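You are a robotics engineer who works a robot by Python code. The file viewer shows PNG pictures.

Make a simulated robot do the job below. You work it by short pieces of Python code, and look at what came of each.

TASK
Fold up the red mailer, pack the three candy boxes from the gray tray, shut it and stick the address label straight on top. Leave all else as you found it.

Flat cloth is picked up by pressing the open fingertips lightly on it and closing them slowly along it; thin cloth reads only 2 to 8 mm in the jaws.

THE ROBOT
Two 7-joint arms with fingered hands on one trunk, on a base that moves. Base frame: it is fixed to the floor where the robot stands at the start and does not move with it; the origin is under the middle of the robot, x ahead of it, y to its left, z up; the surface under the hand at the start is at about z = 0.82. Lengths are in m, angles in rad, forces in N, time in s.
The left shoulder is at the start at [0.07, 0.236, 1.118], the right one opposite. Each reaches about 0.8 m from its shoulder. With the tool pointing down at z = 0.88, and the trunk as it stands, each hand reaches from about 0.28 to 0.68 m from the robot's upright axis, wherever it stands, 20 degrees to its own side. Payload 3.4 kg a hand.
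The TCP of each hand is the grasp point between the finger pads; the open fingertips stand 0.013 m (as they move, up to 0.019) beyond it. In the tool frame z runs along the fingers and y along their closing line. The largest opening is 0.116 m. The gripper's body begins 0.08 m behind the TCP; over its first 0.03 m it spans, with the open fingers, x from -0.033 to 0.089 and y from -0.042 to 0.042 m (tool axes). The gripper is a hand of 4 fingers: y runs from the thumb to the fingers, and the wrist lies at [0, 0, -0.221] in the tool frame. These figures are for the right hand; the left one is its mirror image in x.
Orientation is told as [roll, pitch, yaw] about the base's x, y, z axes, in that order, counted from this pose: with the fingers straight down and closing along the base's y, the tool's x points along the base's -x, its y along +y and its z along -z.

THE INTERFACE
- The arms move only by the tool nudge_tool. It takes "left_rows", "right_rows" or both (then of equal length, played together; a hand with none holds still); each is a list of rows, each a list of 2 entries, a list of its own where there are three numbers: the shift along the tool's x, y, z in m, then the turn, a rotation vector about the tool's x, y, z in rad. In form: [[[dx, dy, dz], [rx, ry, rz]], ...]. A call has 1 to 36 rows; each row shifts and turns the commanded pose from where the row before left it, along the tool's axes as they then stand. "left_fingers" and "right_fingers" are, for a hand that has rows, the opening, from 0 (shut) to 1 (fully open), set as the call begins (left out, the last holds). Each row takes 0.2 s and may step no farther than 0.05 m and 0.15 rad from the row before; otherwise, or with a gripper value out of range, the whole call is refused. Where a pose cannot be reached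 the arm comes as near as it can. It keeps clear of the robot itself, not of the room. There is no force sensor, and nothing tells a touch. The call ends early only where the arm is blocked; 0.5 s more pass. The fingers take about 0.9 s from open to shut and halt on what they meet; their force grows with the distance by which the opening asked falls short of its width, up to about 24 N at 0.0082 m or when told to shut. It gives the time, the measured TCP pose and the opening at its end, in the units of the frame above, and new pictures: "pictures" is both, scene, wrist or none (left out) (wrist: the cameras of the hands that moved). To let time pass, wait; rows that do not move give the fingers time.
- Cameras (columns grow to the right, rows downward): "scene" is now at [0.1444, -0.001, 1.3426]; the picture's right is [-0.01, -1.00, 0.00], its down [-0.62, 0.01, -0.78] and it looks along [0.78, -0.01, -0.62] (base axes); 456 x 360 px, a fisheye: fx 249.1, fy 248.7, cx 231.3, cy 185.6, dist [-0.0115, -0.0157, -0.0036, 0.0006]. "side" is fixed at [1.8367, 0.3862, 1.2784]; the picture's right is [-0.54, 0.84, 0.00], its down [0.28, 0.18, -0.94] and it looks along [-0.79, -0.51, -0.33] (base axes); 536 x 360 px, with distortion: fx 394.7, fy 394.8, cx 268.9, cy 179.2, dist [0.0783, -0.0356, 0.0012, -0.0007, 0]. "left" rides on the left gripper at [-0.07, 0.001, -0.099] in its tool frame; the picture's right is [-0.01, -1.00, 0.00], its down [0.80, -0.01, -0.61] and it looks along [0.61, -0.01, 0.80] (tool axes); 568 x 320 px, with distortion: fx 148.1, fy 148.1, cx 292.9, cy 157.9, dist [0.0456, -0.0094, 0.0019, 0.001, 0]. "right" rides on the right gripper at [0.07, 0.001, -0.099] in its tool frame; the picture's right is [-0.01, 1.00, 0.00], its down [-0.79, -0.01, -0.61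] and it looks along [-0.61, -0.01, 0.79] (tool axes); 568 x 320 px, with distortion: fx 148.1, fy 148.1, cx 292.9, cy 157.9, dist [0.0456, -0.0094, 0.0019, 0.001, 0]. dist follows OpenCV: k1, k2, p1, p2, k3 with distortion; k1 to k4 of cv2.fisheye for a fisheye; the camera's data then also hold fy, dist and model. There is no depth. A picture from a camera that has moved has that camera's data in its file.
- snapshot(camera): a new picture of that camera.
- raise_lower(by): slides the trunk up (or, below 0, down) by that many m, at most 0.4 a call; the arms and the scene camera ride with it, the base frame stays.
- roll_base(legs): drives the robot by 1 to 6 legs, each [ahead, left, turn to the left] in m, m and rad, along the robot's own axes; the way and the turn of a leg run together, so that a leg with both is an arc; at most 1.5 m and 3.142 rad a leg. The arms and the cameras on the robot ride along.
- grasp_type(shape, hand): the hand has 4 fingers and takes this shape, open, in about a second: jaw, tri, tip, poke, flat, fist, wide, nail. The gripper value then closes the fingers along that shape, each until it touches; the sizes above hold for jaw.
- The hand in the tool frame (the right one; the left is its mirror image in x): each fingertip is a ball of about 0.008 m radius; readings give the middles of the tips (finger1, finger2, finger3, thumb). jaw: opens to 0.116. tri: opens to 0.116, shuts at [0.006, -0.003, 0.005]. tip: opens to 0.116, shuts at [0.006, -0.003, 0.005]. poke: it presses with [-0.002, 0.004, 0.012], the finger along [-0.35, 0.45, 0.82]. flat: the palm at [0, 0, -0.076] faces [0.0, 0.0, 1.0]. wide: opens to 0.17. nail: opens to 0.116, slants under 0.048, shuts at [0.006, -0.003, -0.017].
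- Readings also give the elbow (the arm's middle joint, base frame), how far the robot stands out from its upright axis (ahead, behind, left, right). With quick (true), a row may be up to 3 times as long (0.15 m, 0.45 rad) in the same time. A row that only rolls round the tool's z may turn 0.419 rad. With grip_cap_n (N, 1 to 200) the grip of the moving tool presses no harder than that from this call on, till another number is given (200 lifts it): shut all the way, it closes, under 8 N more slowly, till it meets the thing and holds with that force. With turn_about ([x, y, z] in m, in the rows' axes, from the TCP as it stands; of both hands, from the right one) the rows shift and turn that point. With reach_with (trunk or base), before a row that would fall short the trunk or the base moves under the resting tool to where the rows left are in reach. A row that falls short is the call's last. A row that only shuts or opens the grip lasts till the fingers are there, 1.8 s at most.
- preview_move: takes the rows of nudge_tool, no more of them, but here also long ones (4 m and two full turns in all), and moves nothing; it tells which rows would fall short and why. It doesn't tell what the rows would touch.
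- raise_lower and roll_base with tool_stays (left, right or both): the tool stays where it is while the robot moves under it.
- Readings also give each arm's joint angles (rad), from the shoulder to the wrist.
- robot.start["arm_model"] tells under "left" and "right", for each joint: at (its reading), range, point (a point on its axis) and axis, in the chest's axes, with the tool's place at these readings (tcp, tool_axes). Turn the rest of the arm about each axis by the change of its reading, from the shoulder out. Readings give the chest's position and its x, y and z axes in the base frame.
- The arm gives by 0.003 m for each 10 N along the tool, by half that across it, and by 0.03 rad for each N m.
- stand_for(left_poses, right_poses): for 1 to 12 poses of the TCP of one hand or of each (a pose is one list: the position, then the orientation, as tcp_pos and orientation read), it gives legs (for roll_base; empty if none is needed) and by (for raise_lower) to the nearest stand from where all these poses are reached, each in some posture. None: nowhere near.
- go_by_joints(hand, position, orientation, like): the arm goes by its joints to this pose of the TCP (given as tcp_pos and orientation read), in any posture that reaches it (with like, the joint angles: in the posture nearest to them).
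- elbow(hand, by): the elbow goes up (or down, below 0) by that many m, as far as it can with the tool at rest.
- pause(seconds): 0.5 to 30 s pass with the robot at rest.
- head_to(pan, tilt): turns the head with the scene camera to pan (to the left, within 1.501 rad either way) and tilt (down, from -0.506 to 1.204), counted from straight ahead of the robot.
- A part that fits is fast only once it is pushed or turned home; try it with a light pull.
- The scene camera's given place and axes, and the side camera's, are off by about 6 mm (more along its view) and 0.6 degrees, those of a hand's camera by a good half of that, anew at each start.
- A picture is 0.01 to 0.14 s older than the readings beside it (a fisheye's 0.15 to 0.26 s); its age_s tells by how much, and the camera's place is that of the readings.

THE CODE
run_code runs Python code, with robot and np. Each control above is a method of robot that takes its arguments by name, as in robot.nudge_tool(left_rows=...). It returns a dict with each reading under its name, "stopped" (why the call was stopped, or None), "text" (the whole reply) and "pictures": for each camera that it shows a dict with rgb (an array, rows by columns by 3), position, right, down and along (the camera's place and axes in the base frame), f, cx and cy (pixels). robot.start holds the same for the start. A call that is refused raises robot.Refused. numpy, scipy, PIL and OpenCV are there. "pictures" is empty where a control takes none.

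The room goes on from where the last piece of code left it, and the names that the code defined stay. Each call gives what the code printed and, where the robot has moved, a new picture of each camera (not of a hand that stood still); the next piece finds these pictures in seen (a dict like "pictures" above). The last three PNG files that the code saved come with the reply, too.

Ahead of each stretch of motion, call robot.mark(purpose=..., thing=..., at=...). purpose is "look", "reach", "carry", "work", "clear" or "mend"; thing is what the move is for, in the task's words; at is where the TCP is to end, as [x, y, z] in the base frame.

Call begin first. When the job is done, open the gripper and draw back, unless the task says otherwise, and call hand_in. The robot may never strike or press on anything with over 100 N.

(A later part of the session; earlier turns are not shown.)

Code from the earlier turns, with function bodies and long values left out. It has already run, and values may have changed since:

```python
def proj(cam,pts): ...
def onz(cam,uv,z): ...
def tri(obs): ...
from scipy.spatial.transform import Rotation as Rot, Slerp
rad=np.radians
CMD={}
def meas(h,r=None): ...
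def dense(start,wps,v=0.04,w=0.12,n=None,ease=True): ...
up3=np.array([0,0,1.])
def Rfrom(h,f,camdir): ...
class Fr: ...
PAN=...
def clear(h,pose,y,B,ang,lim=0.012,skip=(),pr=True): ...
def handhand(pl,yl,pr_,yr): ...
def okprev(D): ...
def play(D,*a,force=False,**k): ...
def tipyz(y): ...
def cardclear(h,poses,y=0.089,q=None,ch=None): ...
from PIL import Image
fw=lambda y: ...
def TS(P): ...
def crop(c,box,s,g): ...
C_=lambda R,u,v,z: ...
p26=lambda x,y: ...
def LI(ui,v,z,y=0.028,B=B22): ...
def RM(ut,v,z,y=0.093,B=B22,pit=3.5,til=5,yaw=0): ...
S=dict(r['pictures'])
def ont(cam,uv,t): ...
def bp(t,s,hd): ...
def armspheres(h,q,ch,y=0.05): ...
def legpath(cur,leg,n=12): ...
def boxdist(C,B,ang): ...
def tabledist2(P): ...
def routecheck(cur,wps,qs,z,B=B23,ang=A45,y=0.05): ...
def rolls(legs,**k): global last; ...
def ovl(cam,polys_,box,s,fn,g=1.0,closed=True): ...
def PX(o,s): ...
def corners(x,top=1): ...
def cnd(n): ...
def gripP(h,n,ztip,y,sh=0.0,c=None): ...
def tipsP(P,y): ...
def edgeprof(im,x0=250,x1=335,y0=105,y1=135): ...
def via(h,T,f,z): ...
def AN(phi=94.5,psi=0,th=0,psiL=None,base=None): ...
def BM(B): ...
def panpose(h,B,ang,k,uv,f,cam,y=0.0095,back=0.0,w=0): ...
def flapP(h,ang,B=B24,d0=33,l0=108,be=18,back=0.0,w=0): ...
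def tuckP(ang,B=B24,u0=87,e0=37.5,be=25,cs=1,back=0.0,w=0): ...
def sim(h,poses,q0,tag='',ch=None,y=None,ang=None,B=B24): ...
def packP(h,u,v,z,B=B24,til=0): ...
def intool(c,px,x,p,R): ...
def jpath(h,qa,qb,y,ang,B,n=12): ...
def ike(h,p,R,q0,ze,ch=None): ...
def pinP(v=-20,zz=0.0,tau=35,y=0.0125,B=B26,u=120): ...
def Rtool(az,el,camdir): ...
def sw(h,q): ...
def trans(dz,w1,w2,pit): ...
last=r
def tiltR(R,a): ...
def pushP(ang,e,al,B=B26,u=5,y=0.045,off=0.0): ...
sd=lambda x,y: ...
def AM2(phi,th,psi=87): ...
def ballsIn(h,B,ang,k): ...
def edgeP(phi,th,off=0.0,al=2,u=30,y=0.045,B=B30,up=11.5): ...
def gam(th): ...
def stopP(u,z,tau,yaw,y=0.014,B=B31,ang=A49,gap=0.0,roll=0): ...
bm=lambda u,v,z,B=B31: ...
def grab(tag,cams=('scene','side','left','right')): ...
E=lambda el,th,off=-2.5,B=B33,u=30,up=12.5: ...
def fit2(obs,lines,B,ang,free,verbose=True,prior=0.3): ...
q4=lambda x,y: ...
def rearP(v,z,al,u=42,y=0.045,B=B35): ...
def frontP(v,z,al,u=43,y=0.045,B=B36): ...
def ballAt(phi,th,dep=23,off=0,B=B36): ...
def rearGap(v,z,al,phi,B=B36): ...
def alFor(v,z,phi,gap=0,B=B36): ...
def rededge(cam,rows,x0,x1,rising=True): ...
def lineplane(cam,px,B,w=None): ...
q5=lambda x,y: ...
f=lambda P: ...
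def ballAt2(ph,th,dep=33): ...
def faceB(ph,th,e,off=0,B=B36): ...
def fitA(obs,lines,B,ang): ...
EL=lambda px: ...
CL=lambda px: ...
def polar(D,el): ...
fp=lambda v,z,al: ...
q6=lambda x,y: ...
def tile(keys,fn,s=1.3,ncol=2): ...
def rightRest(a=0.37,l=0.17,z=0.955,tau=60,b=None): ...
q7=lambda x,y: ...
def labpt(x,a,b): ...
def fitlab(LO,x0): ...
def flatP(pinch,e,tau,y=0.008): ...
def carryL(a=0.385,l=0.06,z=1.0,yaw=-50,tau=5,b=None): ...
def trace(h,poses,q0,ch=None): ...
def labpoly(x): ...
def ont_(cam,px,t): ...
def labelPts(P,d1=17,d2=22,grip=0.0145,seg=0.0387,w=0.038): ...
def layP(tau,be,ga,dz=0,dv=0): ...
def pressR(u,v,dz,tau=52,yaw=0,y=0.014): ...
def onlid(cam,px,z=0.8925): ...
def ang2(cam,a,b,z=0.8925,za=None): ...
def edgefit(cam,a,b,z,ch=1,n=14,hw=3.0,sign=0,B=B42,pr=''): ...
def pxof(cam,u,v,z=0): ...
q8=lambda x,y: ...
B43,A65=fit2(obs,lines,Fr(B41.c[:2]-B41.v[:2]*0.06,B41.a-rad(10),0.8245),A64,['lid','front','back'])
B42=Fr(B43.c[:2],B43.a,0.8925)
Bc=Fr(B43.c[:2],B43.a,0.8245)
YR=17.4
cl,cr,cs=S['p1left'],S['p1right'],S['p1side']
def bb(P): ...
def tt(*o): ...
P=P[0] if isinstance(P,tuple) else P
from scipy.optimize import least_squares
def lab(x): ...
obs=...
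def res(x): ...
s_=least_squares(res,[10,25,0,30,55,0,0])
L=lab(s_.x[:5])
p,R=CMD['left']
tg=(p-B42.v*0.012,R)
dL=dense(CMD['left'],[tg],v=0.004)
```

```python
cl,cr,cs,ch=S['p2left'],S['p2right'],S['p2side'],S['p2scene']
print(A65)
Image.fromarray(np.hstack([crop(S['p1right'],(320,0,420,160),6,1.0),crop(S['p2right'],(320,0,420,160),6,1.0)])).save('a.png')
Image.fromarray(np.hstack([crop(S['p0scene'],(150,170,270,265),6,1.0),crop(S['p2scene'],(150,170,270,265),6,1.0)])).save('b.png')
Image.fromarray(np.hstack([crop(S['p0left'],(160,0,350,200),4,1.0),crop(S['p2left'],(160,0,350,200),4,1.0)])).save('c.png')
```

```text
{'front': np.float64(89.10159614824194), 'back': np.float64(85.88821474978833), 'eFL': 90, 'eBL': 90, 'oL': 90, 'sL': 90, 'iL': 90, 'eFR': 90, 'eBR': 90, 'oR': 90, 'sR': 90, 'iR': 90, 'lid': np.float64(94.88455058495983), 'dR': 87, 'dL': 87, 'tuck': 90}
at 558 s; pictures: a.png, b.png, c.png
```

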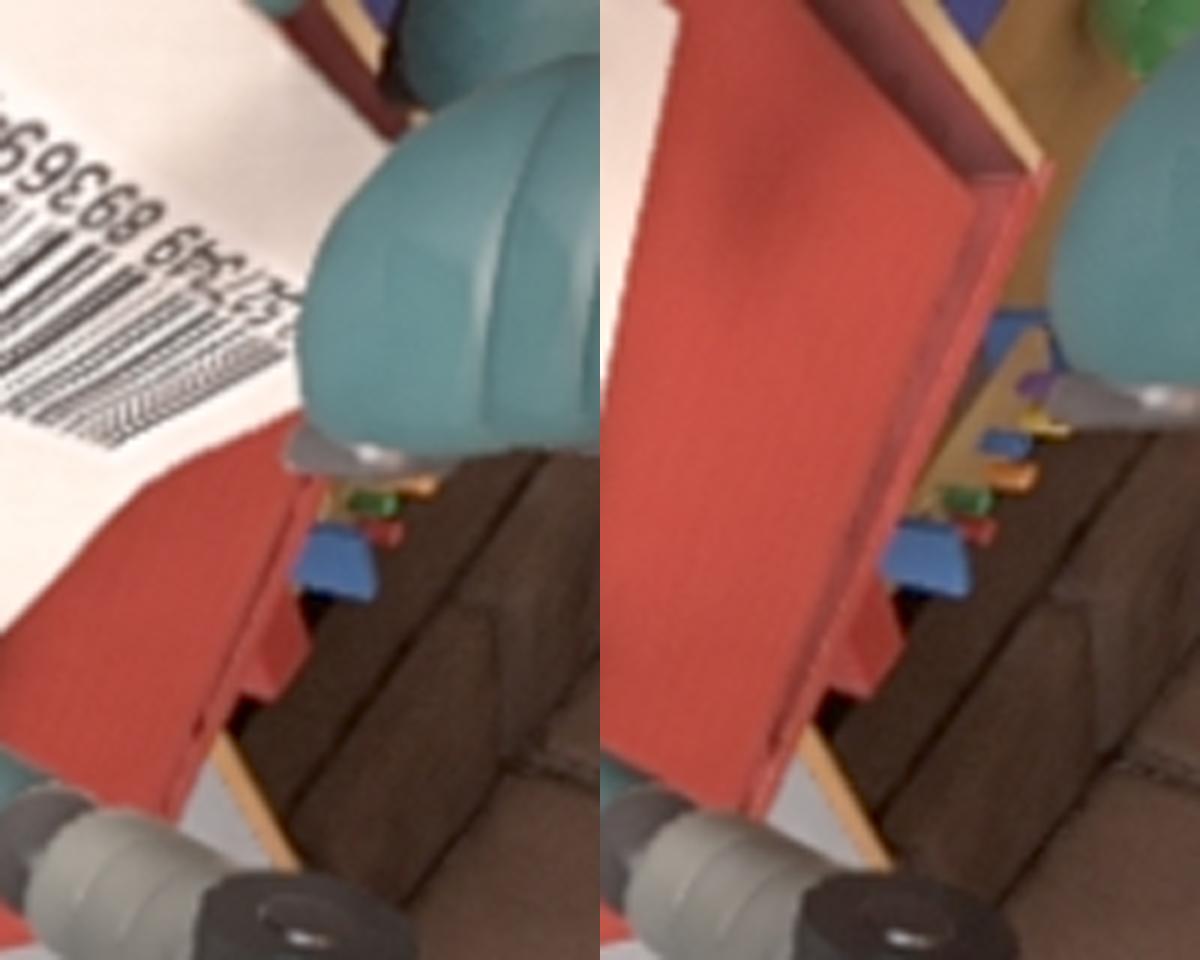

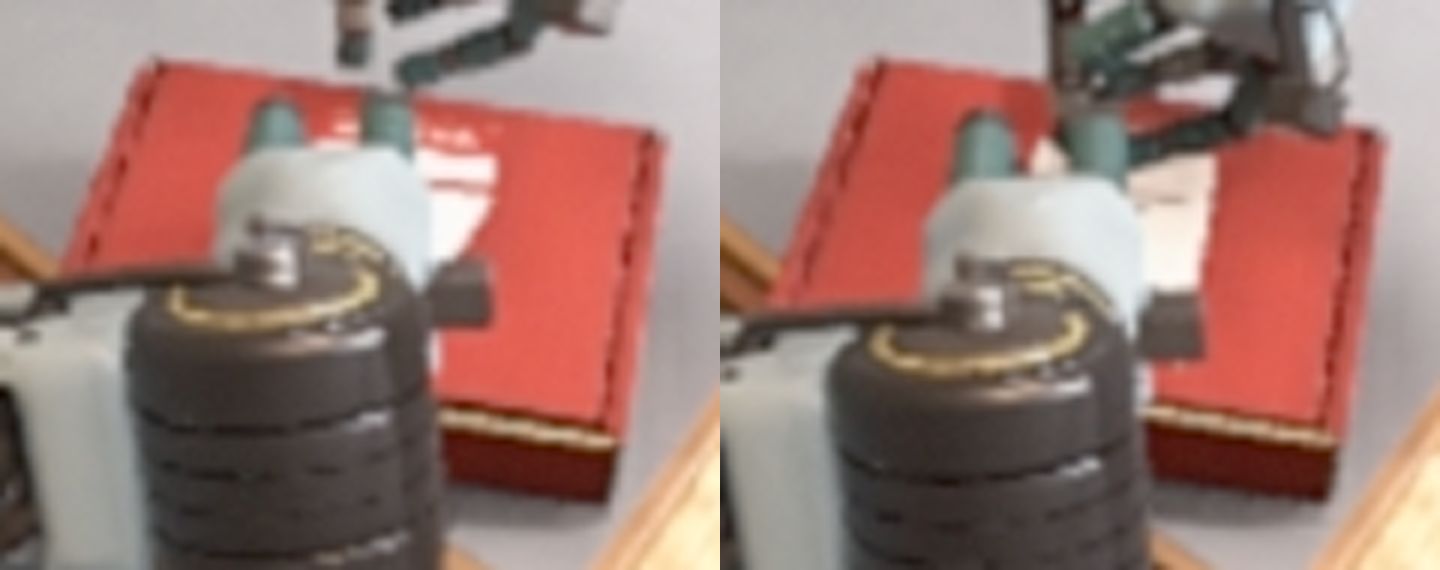

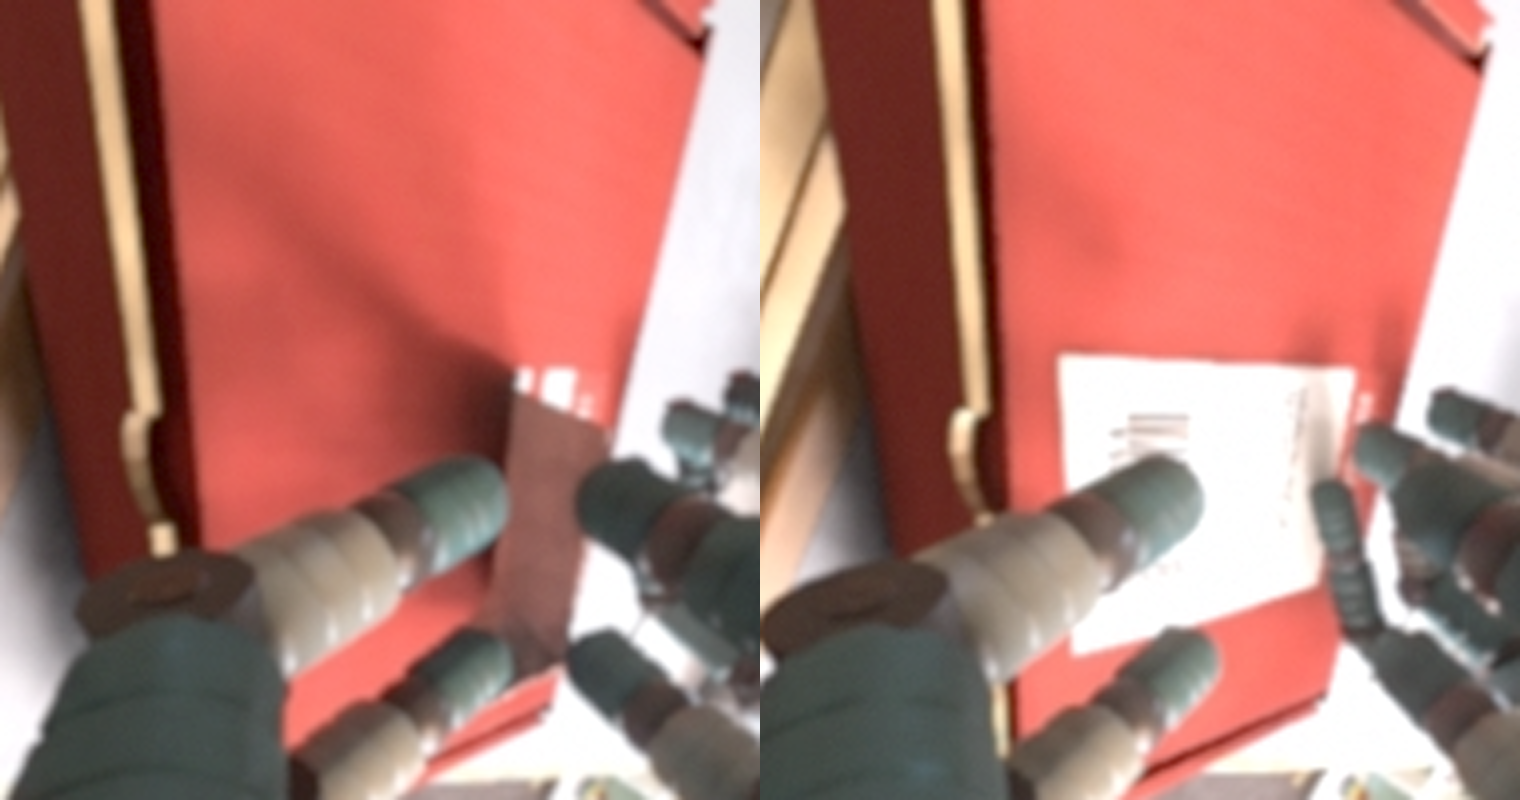

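```python
print({k:(np.round(np.array(PAN[k][3])*1000,1).tolist()) for k in ('lid','tuck','dL','front')})
W=onz(cr,(320+(1030-600)/6,175/6),0.8925); print('wall inner top corner',bb(W))
for z in (0,-3,-6,-9,-12): print(z,bb(onz(cr,(320+(975-600)/6,197/6),0.8925+z/1000)), bb(onz(cr,(320+(972-600)/6,178/6),0.8925+z/1000)))
# label corners
for z in (0,-3,-6):
    print(z,'left cam',[bb(onz(cl,p,0.8925+z/1000))[0,:2] for p in ((234.6,88.6),(238.2,163.6),(308.8,92.4))],'right',[bb(onz(cr,p,0.8925+z/1000))[0,:2] for p in ((333,2.5),(219,0),(223.3,142))])
P=tri([(cl,(234.6,88.6)),(cr,(333,2.5))]); print(bb(P[0]),P[1])
```

```text
{'lid': [[-107400.0, 139600.0], [107400.0, 139600.0], [107400.0, 279800.0], [-107400.0, 279800.0]], 'tuck': [[-104000.0, 279800.0], [104000.0, 279800.0], [104000.0, 323000.0], [98000.0, 337000.0], [84000.0, 343000.0], [-84000.0, 343000.0], [-98000.0, 337000.0], [-104000.0, 323000.0]], 'dL': [[-107400.0, 143000.0], [-118000.0, 145000.0], [-132000.0, 154000.0], [-150000.0, 175000.0], [-167500.0, 203000.0], [-167500.0, 253000.0], [-107400.0, 273000.0]], 'front': [[-115600.0, -71400.0], [115600.0, -71400.0], [115600.0, -140000.0], [12000.0, -140000.0], [0.0, -129000.0], [-12000.0, -140000.0], [-115600.0, -140000.0]]}
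wall inner top corner [[-113.9  -68.6    0. ]]
0 [[-99.2 -61.    0. ]] [[-96.  -62.4   0. ]]
-3 [[-104.7  -62.9   -3. ]] [[-101.3  -64.3   -3. ]]
-6 [[-110.1  -64.7   -6. ]] [[-106.7  -66.2   -6. ]]
-9 [[-115.5  -66.6   -9. ]] [[-112.   -68.1   -9. ]]
-12 [[-121.   -68.4  -12. ]] [[-117.3  -70.   -12. ]]
0 left cam [array([-23.5, -58.2]), array([ 51.8, -55.6]), array([-26.9,  43.2])] right [array([-20.3, -52.4]), array([ 52.7, -24. ]), array([50.1, 47.5])]
-3 left cam [array([-23.1, -56.7]), array([ 53.9, -54. ]), array([-26.6,  47.1])] right [array([-23.3, -53.9]), array([ 51.8, -24.7]), array([49.2, 48.9])]
-6 left cam [array([-22.7, -55.1]), array([ 56. , -52.4]), array([-26.3,  50.9])] right [array([-26.4, -55.5]), array([ 51. , -25.4]), array([48.2, 50.3])]
[-23.6 -55.1  -4.2] [array([ 1. , -0.7]), array([-0.5, -1.9])]
at 558 s; pictures: none, as the robot has not moved
```

```python
print([round(tipyz(y),4) for y in (0.008,0.014,0.02,0.024,0.04,0.09)])
def press4(u,v,dz,yaw=0,y=0.02,tau=90,slope=2.0):
    d=-B42.u*np.cos(rad(yaw))-B42.v*np.sin(rad(yaw)); f=d*np.cos(rad(tau))-up3*np.sin(rad(tau)); c=-B42.v*np.cos(rad(yaw))+B42.u*np.sin(rad(yaw))
    R=Rfrom('right',f,c); Q=Rot.from_rotvec(B42.u*rad(slope)).as_matrix(); R=Q@R
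    zl=(v-76)*np.tan(rad(slope))
    return (B42.p(u/1000,v/1000,(8+zl+dz)/1000)-R[:,2]*tipyz(y),R)
P1=press4(13,23,-4); P2=press4(13,-16,-4)
for P in (P1,P2):
    print([bb(P[0]+P[1]@np.array([sx*0.019,sy*0.02,tipyz(0.02)])) for sx in (1,-1) for sy in (1,-1)])
dR=dense(CMD['right'],[pressR(8,54,10,56,YR),press4(13,25,14),P1],v=0.02,w=0.14)
print(len(dR),okprev({'right':dR}))
```

```text
[np.float64(0.003), np.float64(0.003), np.float64(0.003), np.float64(0.003), np.float64(0.0045), np.float64(-0.0098)]
[array([-7. ,  4. ,  1.5]), array([33. ,  4. ,  1.5]), array([-7. , 42. ,  2.8]), array([33. , 42. ,  2.8])]
[array([ -7. , -35. ,   0.1]), array([ 33. , -35. ,   0.1]), array([-7. ,  3. ,  1.5]), array([33. ,  3. ,  1.5])]
8 True
at 558 s; pictures: scene, side
```

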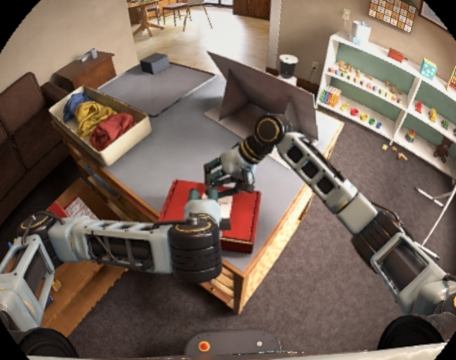

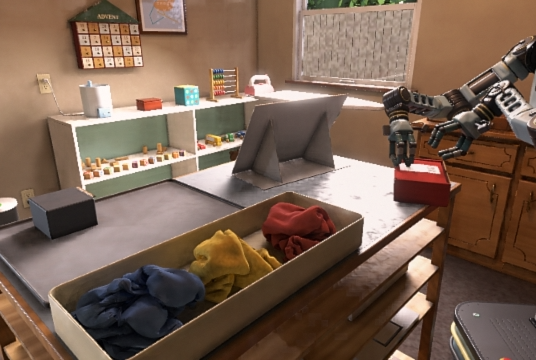

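```python
def pushP(v,z,u=0,tau=47,y=0.010,B=B43):
    # upper tips' centre at (u,v,z) of the box frame
    e=B.v; f=e*np.cos(rad(tau))-up3*np.sin(rad(tau)); upv=e*np.sin(rad(tau))+up3*np.cos(rad(tau))
    return flatP(B.p(u/1000,v/1000,z/1000)-upv*y,e,tau,y)
print('B43 z',B43.c, 'Bc',Bc.c)
Bf=Bc
W1=pushP(-68,128,6,46,B=Bf); W2=pushP(-96,88,2,47,B=Bf); W3=pushP(-97,48,0,47,B=Bf)
dL=dense(CMD['left'],[W1,W2,W3],v=0.022)
print(len(dL)); print(okprev({'left':dL})); trace('left',dL,np.array(last['left_joint angles']))
for i,p in enumerate(dL):
    print(i,bb(p[0]),end=''); clear('left',p,0.010 if i>1 else 0.022,B43,A65,lim=0.02)
PE=pushP(-79+78,48,0,47,B=Bf)
Bend=Fr((B43.c+B43.v*0.078)[:2],B43.a,B43.c[2])
clear('left',PE,0.010,Bend,A65,lim=0.02)
print(handhand(W3,0.01,P2,0.02),handhand(W3,0.01,P1,0.02))
for su in (-1,1):
    for sv in (-1,1): print(np.round(TS(Bend.p(su*0.1185,sv*0.074,0)),3))
```

```text
B43 z [0.5912634  0.15224551 0.8245    ] Bc [0.5912634  0.15224551 0.8245    ]
7
True
   end q [ 0.85  0.71 -1.73  2.38 -0.01 -1.51 -1.61] min|q6| 1.51 maxstep 0.09 max q4 2.48 err 0.0000 rows 7
0 [  6.6 -53.2  62.8]   left 
1 [  6.5 -71.   57.9]   left 
2 [  4.9 -86.7  48.3]   left 
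3 [   2.7 -101.1   29. ]   left 
4 [   1.8 -105.8    8.5]   left front: tipb- 18, tipc- 18
5 [   0.8 -106.5  -13.1]   left front: tipc- 15, tipb- 15, distc- 15, distb- 15
6 [   0.  -106.4  -24.6]   left front: tipc- 15, tipb- 15, distc- 16, distb- 16
   left front: tipb- -3, tipc- -3, distc- -2, distb- -2 | lid: distb- 6, distc- 6, tipb- 13, tipc- 13 | tuck: tipb- 6, tipc- 6, distc- 6, distb- 6
(0.036, 'proxb-', 'cam') (0.058, 'proxb-', 'cam')
[0.267 0.022 0.824]
[0.331 0.155 0.824]
[0.053 0.125 0.824]
[0.118 0.258 0.824]
at 558 s; pictures: scene, side
```

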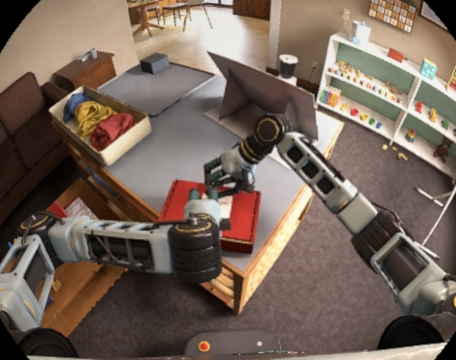

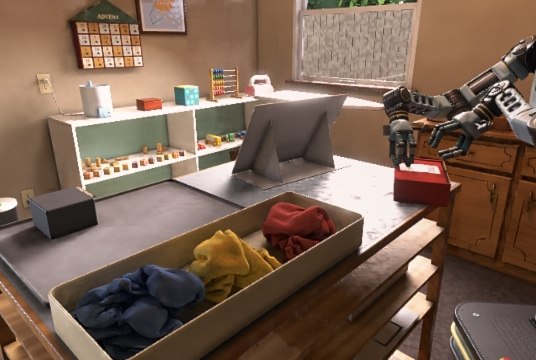

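```python
W1=pushP(-68,128,6,45,B=Bf); W2=pushP(-98,90,2,44,B=Bf); W3=pushP(-98,47,0,43,B=Bf)
dL=dense(CMD['left'],[W1,W2,W3],v=0.022,n=9)
p,R=CMD['right']
H1=press4(13,23,16)
dR=[(p+up3*0.008,R),(p+up3*0.020,R)]
dR+=dense(dR[-1],[press4(12,36,22,yaw=8,tau=72),H1],v=0.02,w=0.14,n=7,ease=False)
print(len(dL),len(dR),[handhand(a,0.02 if i<3 else 0.01,b,0.014) for i,(a,b) in enumerate(zip(dL,dR))])
print([round(float(min(bb(P[0]+P[1]@np.array([sx*0.019,sy*0.014,0.003]))[2] for sx in (1,-1) for sy in (1,-1))),1) for P in dR])
print(cardclear('right',dR,y=0.014))
for i,p_ in enumerate(dL):
    print(i,end=''); clear('left',p_,0.010 if i>1 else 0.022,B43,A65,lim=0.02)
print(okprev({'left':dL,'right':dR}))
```

```text
9 9 [(0.042, 'distb-', 'cam'), (0.051, 'distb-', 'cam'), (0.051, 'distb-', 'cam'), (0.057, 'distb-', 'cam'), (0.061, 'distb-', 'cam'), (0.064, 'distb-', 'cam'), (0.069, 'distb-', 'cam'), (0.077, 'proxb-', 'cam'), (0.079, 'proxb-', 'cam')]
[9.0, 21.0, 21.8, 22.6, 23.2, 23.9, 23.9, 23.0, 21.5]
[144, 144, 163, 183, 204, 221, 235, 246, 257]
0   left 
1   left 
2   left 
3   left 
4   left 
5   left 
6   left front: tipb- 17, tipc- 17
7   left front: tipb- 16, tipc- 16, distc- 17, distb- 17
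8   left front: tipb- 16, tipc- 16, distb- 17, distc- 17
True
at 558 s; pictures: scene, side
```

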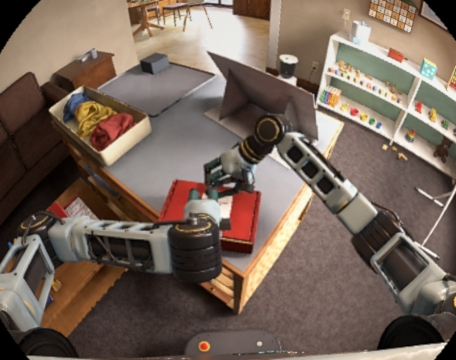

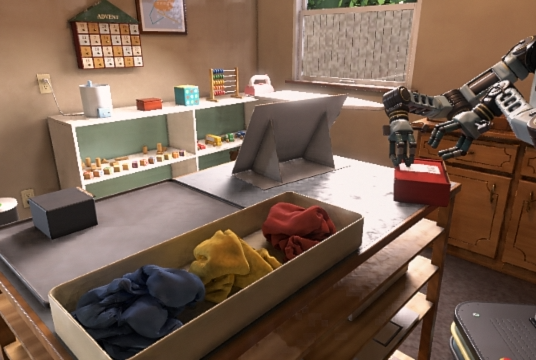

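```python
robot.mark(purpose='reach',thing='address label, to press it down',at=[float(x) for x in H1[0]])
r=play({'left':dL,'right':dR},lf=fw(0.010))
grab('p3')
Image.fromarray(crop(S['p3right'],(110,0,480,260),3,1.0)).save('a.png')
Image.fromarray(crop(S['p3side'],(380,110,480,215),9,1.1)).save('c.png')
```

```text
left [0.5606 0.2542 0.8671] rpy [-0.821  0.001  0.276] err mm [-1.8 -1.1  0.9] rad [-0.001  0.001  0.003] w 0.0049 q [0.831, 0.7, -1.798, 2.358, -0.152, -1.508, -1.559] elb [0.7955, 0.5196, 1.0509]
right [0.5841 0.1252 0.9185] rpy [ 0.    -0.037 -1.298] err mm [-0.8 -1.5  0.9] rad [-0.002 -0.001 -0.   ] w 0.012 q [0.99, 0.08, -1.056, 1.4, 0.855, -1.838, -0.293] elb [0.2852, 0.1618, 1.0703]
t 561.4 stopped None base [0.345, 0.5438, -1.076] chest [0.345, 0.5394, 1.2156]
at 561 s; pictures: scene, right, left, side, a.png, c.png
```

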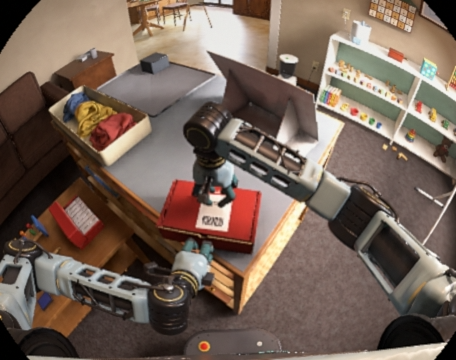

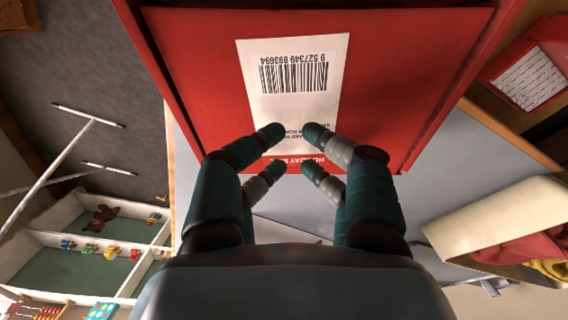

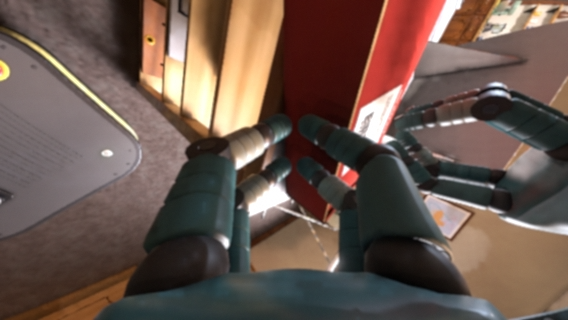

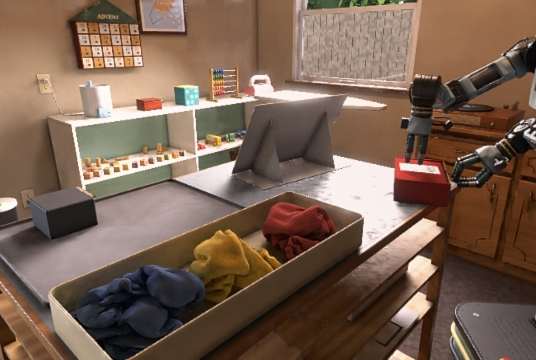

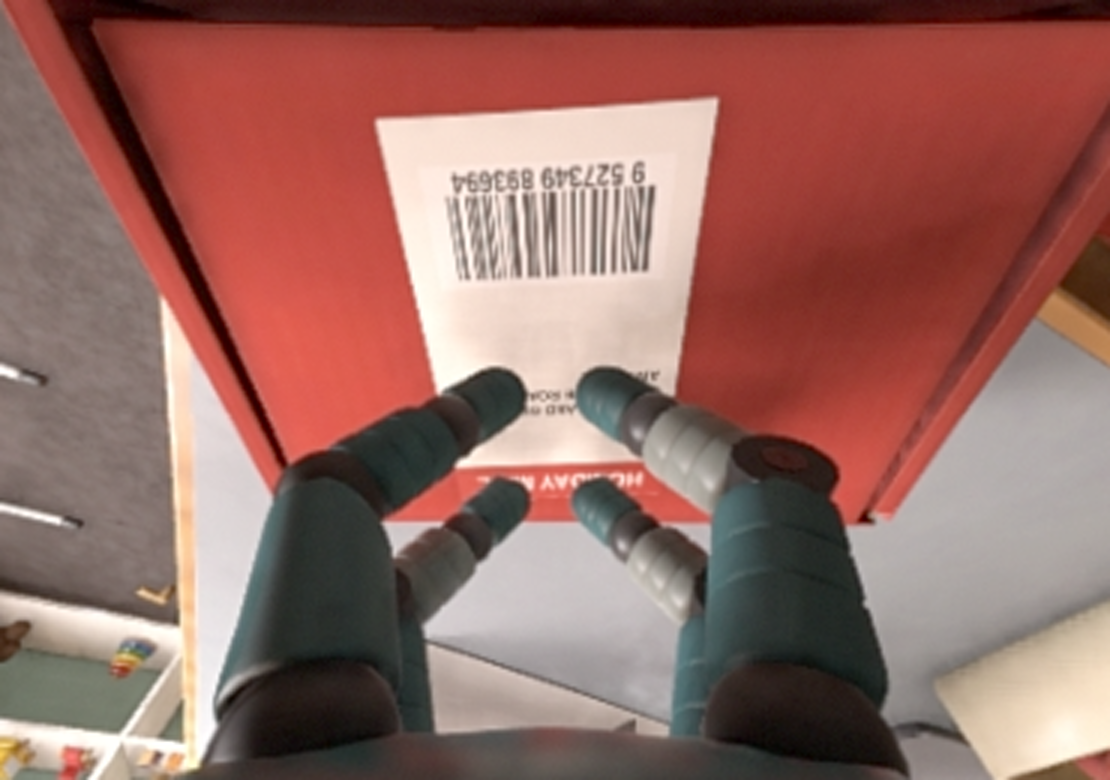

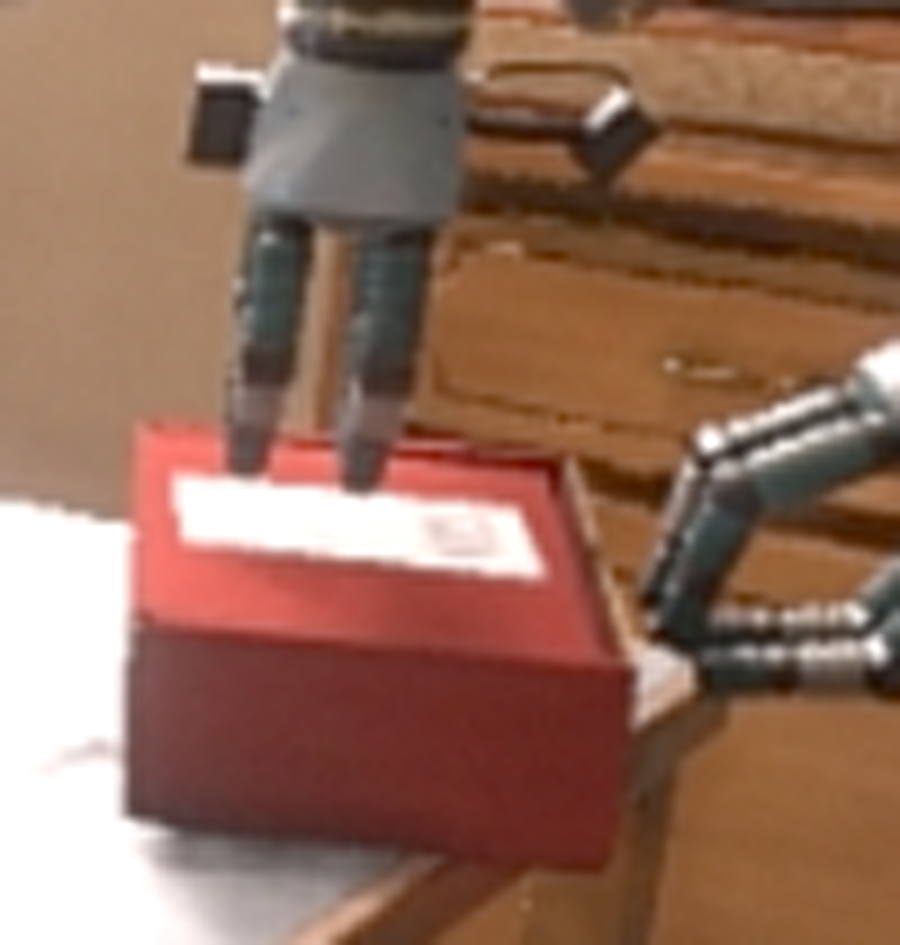

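```python
cr=S['p3right']
def onlid(c,px,slope=2.0):
    z=0.8925
    for _ in range(4):
        P=onz(c,px,z)[0]; v=B42.inv(P)[1]; z=0.8925+(v-0.076)*np.tan(rad(slope))
    return bb(P)
q=lambda x,y:(110+x/3,y/3)
for n,p in dict(labNR=q(376,119),labNL=q(718,97),labFR=q(455,468),labL=q(674,400),lidFR=q(95,21),hingeR=q(390,520),hingeL=q(865,523),lidF1=q(420,23),lidF2=q(800,21),lidF3=q(1100,20)).items(): print(n,onlid(cr,p))
```

```text
labNR [ 51.3 -50.3  -4.4]
labNL [-25.5 -53.2  -4.5]
labFR [47.4 49.  -0.9]
labL [-28.6  21.5  -1.9]
lidFR [104.5 -65.5  -4.9]
hingeR [77.2 74.9 -0. ]
hingeL [-111.9   77.     0. ]
lidF1 [ 38.3 -65.3  -4.9]
lidF2 [-39.4 -64.4  -4.9]
lidF3 [-99.1 -63.2  -4.9]
at 561 s; pictures: none, as the robot has not moved
```

```python
pp=lambda v,dz:press4(12,v,dz)
seq=[pp(23,11),pp(23,4),pp(23,-1),pp(23,-4.5),pp(23,-4.5)]
robot.mark(purpose='work',thing='address label: press it down',at=[float(x) for x in seq[-1][0]])
r=play({'right':seq},rf=fw(0.020))
seq=[pp(23,4),pp(22,13),pp(10,17),pp(-6,17),pp(-15,13),pp(-16,5),pp(-16,-1),pp(-16,-4.5),pp(-16,-4.5)]
robot.mark(purpose='work',thing='address label: press it down',at=[float(x) for x in seq[-1][0]])
r=play({'right':seq})
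grab('p4')
Image.fromarray(crop(S['p4right'],(110,0,480,260),3,1.0)).save('a.png')
Image.fromarray(crop(S['p4side'],(380,110,480,215),9,1.1)).save('c.png')
```

```text
right [0.585  0.1271 0.9036] rpy [ 0.002 -0.037 -1.298] err mm [-0.9  0.1  6.5] rad [-0.001 -0.002 -0.   ] w 0.025 q [0.969, 0.079, -1.072, 1.375, 0.838, -1.799, -0.304] elb [0.2831, 0.1636, 1.0655]
t 562.6 stopped None base [0.345, 0.5437, -1.076] chest [0.344, 0.541, 1.2137]
right [0.5731 0.1646 0.9027] rpy [ 0.003 -0.04  -1.3  ] err mm [-2.3  0.1  6.9] rad [-0.004 -0.004 -0.002] w 0.0249 q [1.005, 0.143, -1.208, 1.532, 0.949, -1.773, -0.134] elb [0.2698, 0.1511, 1.0741]
t 564.5 stopped None base [0.345, 0.5437, -1.076] chest [0.3439, 0.5412, 1.2139]
at 565 s; pictures: scene, right, side, a.png, c.png
```

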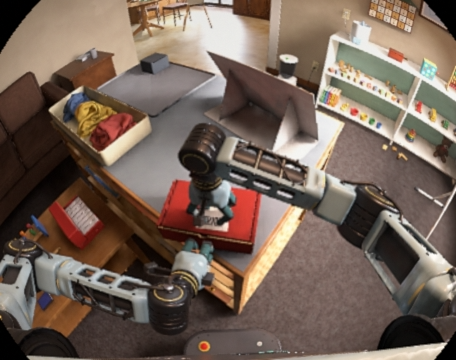

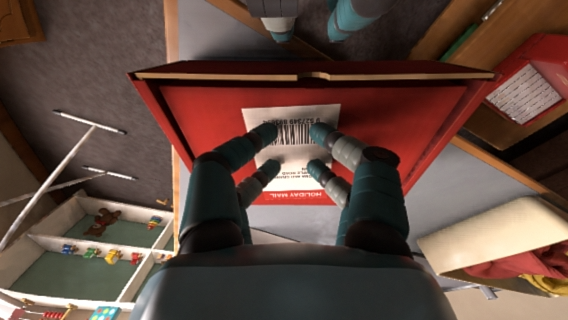

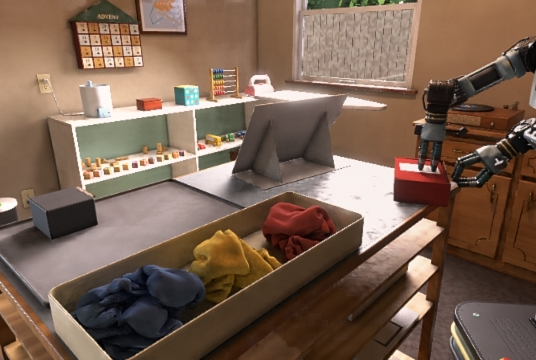

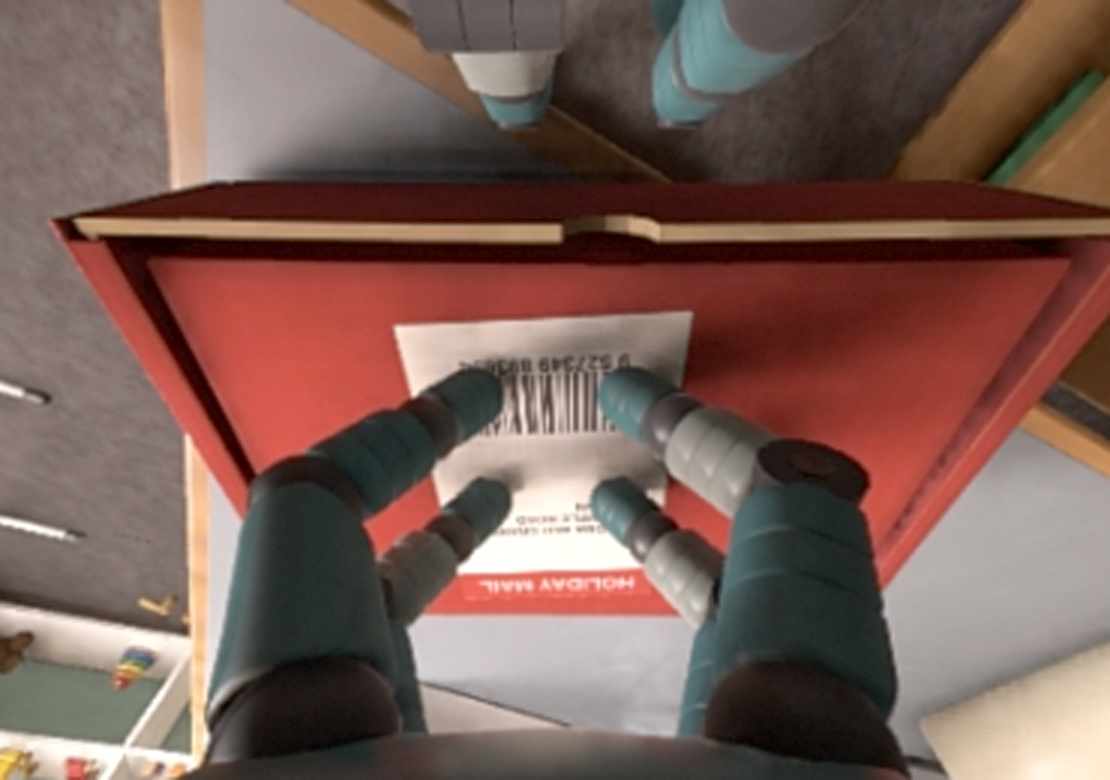

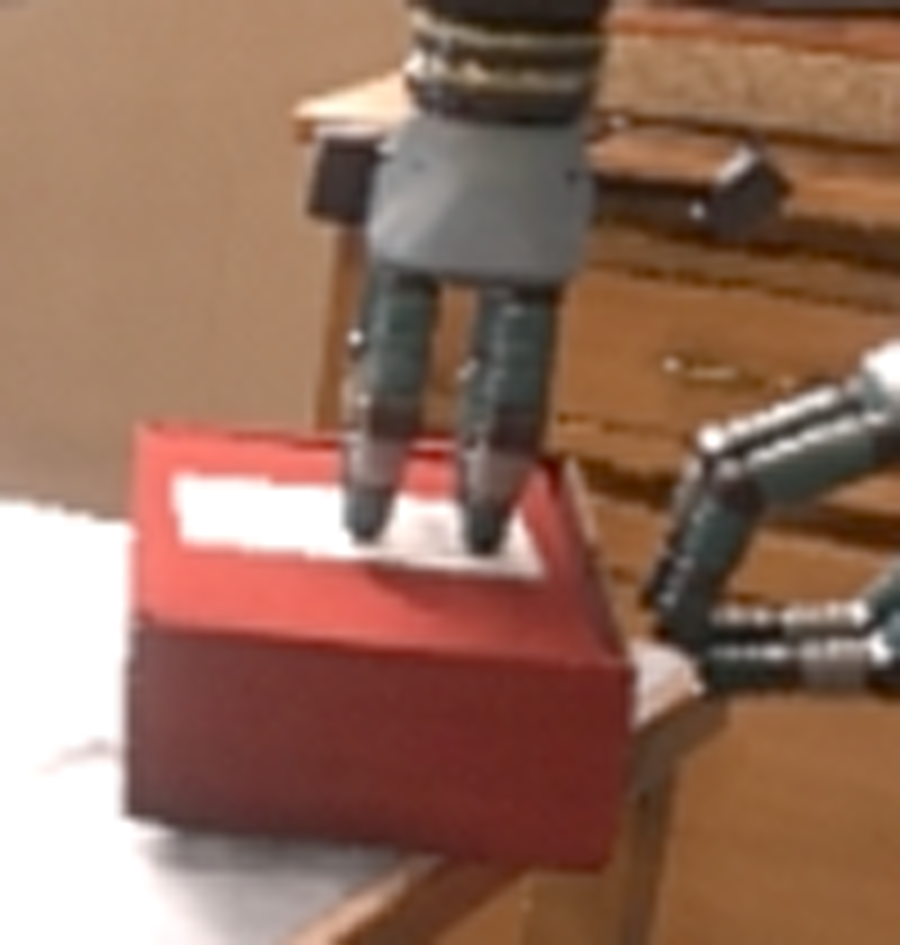

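```python
PE=pushP(-82+78,47,0,43,B=Bf)
Pn=pushP(-86,47,0,43,B=Bf)
dL1=dense(CMD['left'],[Pn],n=3)
dR1=[pp(-16,3),pp(-16,16),pp(-16,34)]
RE=press4(175,-45,115,yaw=8,tau=72,slope=0)
dL2=dense(Pn,[PE],v=0.011)
dR2=dense(dR1[-1],[press4(45,-18,72,yaw=2,tau=86,slope=1.5),RE],v=0.03,n=len(dL2))
print(len(dL2),len(dR2),[handhand(a,0.01,b,0.089)[0] for a,b in zip(dL2,dR2)])
print(cardclear('right',dR1+dR2,y=0.089))
print(okprev({'left':dL1+dL2,'right':dR1+dR2}))
trace('right',dR1+dR2,np.array(last['right_joint angles'])); trace('left',dL1+dL2,np.array(last['left_joint angles']))
Bend=Fr((B43.c+B43.v*0.078)[:2],B43.a,B43.c[2])
clear('left',PE,0.010,Bend,A65,lim=0.025)
for i,p_ in enumerate([dR1[-1]]+dR2[:3]): clear('right',p_,(0.04,0.06,0.089,0.089)[i],B43,A65,lim=0.03)
```

```text
9 9 [0.062, 0.058, 0.058, 0.062, 0.063, 0.064, 0.073, 0.083, 0.086]
[274, 273, 272, 270, 267, 265, 265, 261, 258, 258, 262, 264]
True
   end q [ 0.78  0.81 -0.65  2.23  1.42 -1.8  -0.35] min|q6| 1.78 maxstep 0.11 max q4 2.23 err 0.0000 rows 12
   end q [ 0.95  0.62 -1.66  2.1   0.08 -1.32 -1.66] min|q6| 1.32 maxstep 0.03 max q4 2.35 err 0.0000 rows 12
   left front: tipc- 0, tipb- 0, distc- 1, distb- 1 | lid: distb- 10, distc- 10, tipb- 16, tipc- 16 | tuck: tipc- 9, tipb- 9, distc- 10, distb- 10
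   right 
   right 
   right 
   right
at 565 s; pictures: scene, side
```

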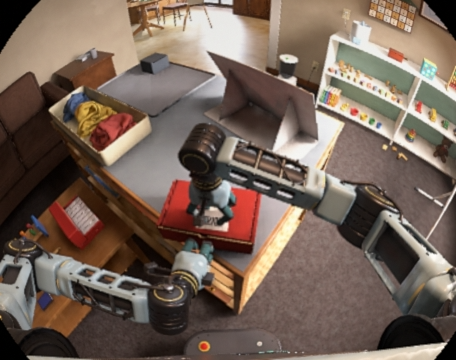

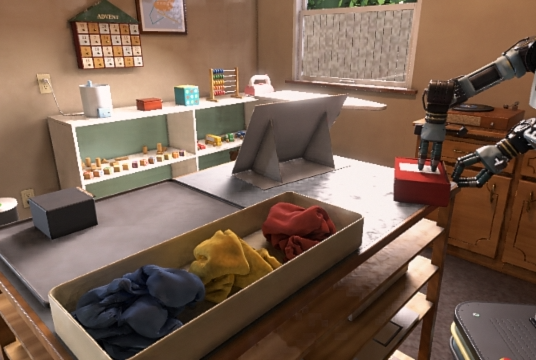

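```python
robot.mark(purpose='clear',thing='address label',at=[float(x) for x in dR1[-1][0]])
r=play({'left':dL1,'right':dR1})
grab('p5')
Image.fromarray(crop(S['p5right'],(110,0,480,260),3,1.0)).save('a.png')
Image.fromarray(crop(S['p5side'],(380,110,480,215),9,1.1)).save('c.png')
```

```text
left [0.5638 0.2429 0.8659] rpy [-0.821  0.001  0.276] err mm [-1.8 -0.8 -0.3] rad [-0.001  0.001  0.003] w 0.0049 q [0.846, 0.691, -1.775, 2.334, -0.119, -1.487, -1.571] elb [0.7966, 0.5159, 1.0564]
right [0.5727 0.1651 0.9337] rpy [-1.000e-03 -3.500e-02 -1.299e+00] err mm [-2.7  0.6 -0.6] rad [-0.     0.001 -0.001] w 0.0244 q [1.096, 0.155, -1.216, 1.567, 1.045, -1.81, -0.091] elb [0.272, 0.1412, 1.0947]
t 565.9 stopped None base [0.345, 0.5438, -1.076] chest [0.3456, 0.5403, 1.2129]
at 566 s; pictures: scene, right, left, side, a.png, c.png
```

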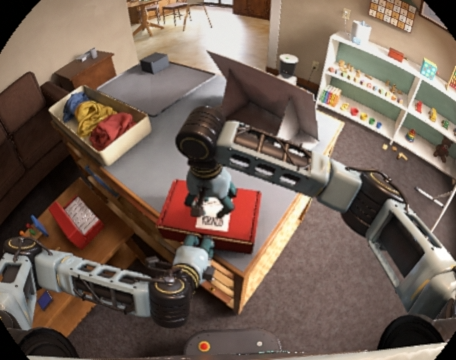

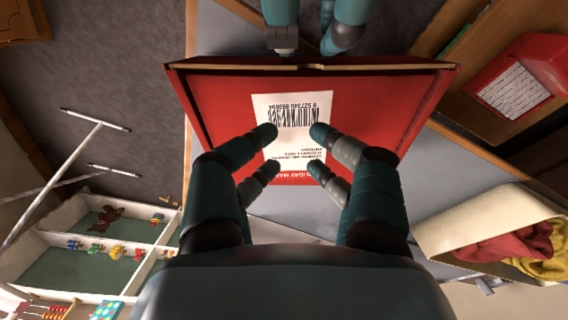

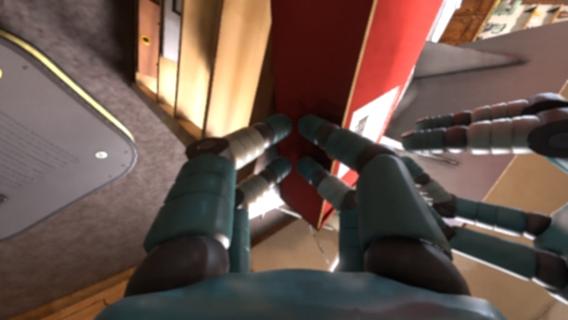

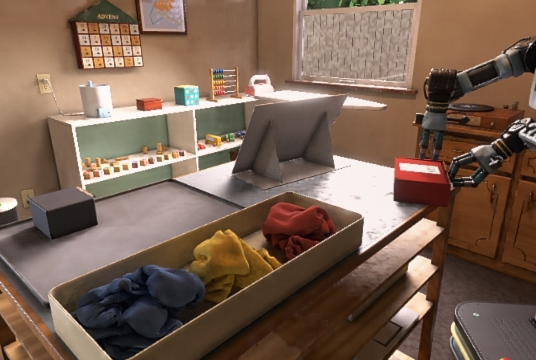

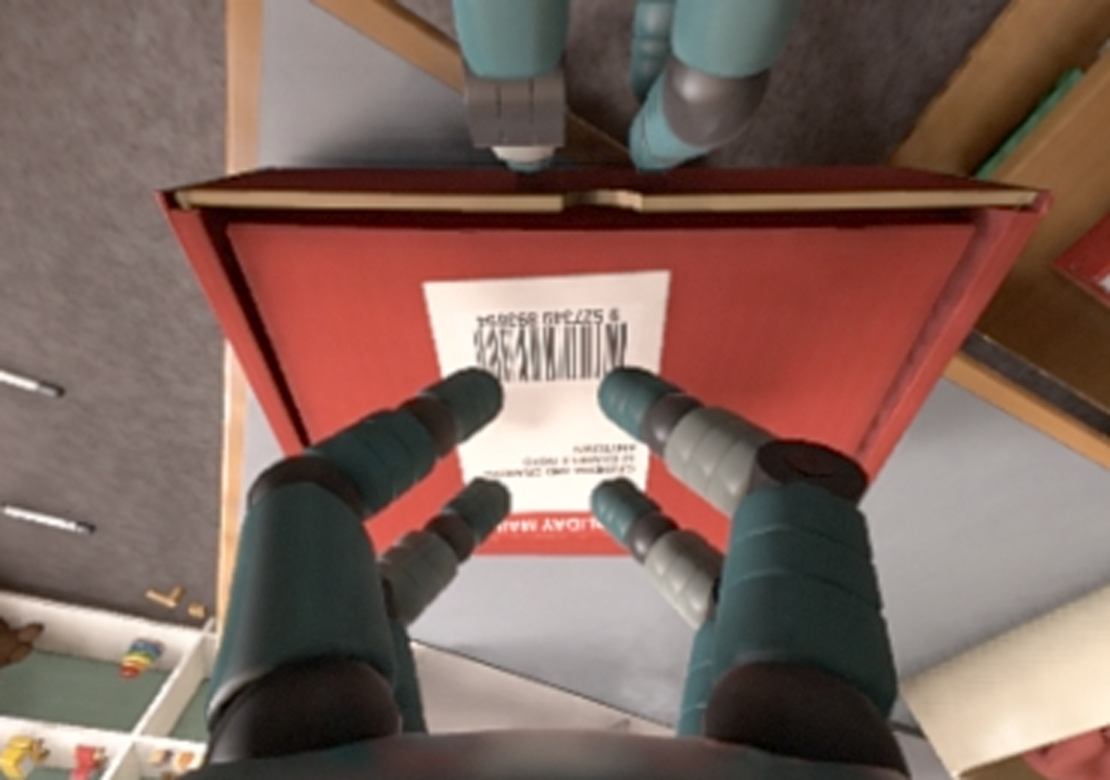

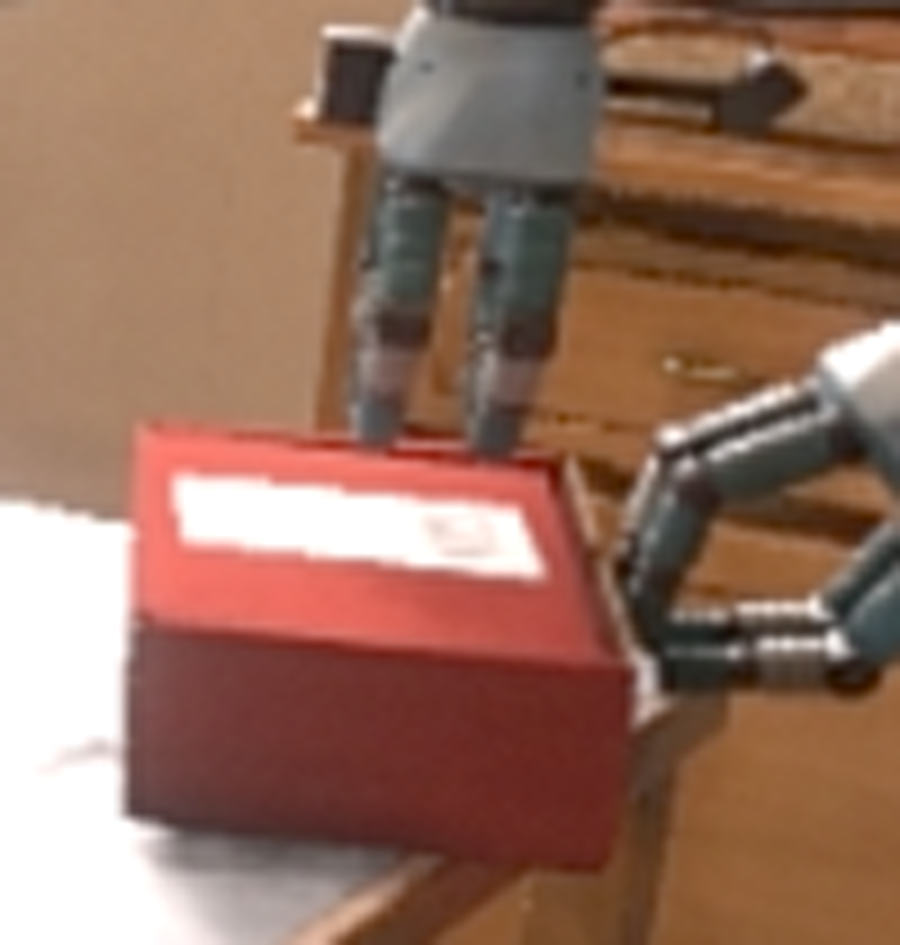

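```python
robot.mark(purpose='mend',thing='red mailer: slide it back wholly onto the table',at=[float(x) for x in PE[0]])
r=play({'left':dL2,'right':dR2},rf=1.0)
grab('p6')
Image.fromarray(crop(S['p6scene'],(130,90,370,320),4,1.0)).save('b.png')
Image.fromarray(crop(S['p6side'],(360,110,480,215),8,1.1)).save('c.png')
```

```text
left [0.5846 0.1655 0.8648] rpy [-0.821 -0.001  0.276] err mm [-3.2  0.7 -1.4] rad [-0.    -0.001  0.003] w 0.0048 q [0.932, 0.609, -1.663, 2.101, 0.058, -1.325, -1.649] elb [0.7933, 0.4859, 1.0638]
right [0.4083 0.1463 1.0189] rpy [ 0.312 -0.002 -1.155] err mm [-1.5 -1.7  0.5] rad [-0.003  0.001  0.003] w 0.1684 q [1.002, 0.97, -0.908, 2.243, 1.532, -1.602, -0.33] elb [0.0541, 0.1289, 1.1325]
t 568.7 stopped None base [0.345, 0.5438, -1.076] chest [0.3433, 0.5388, 1.2132]
at 569 s; pictures: scene, right, left, side, b.png, c.png
```

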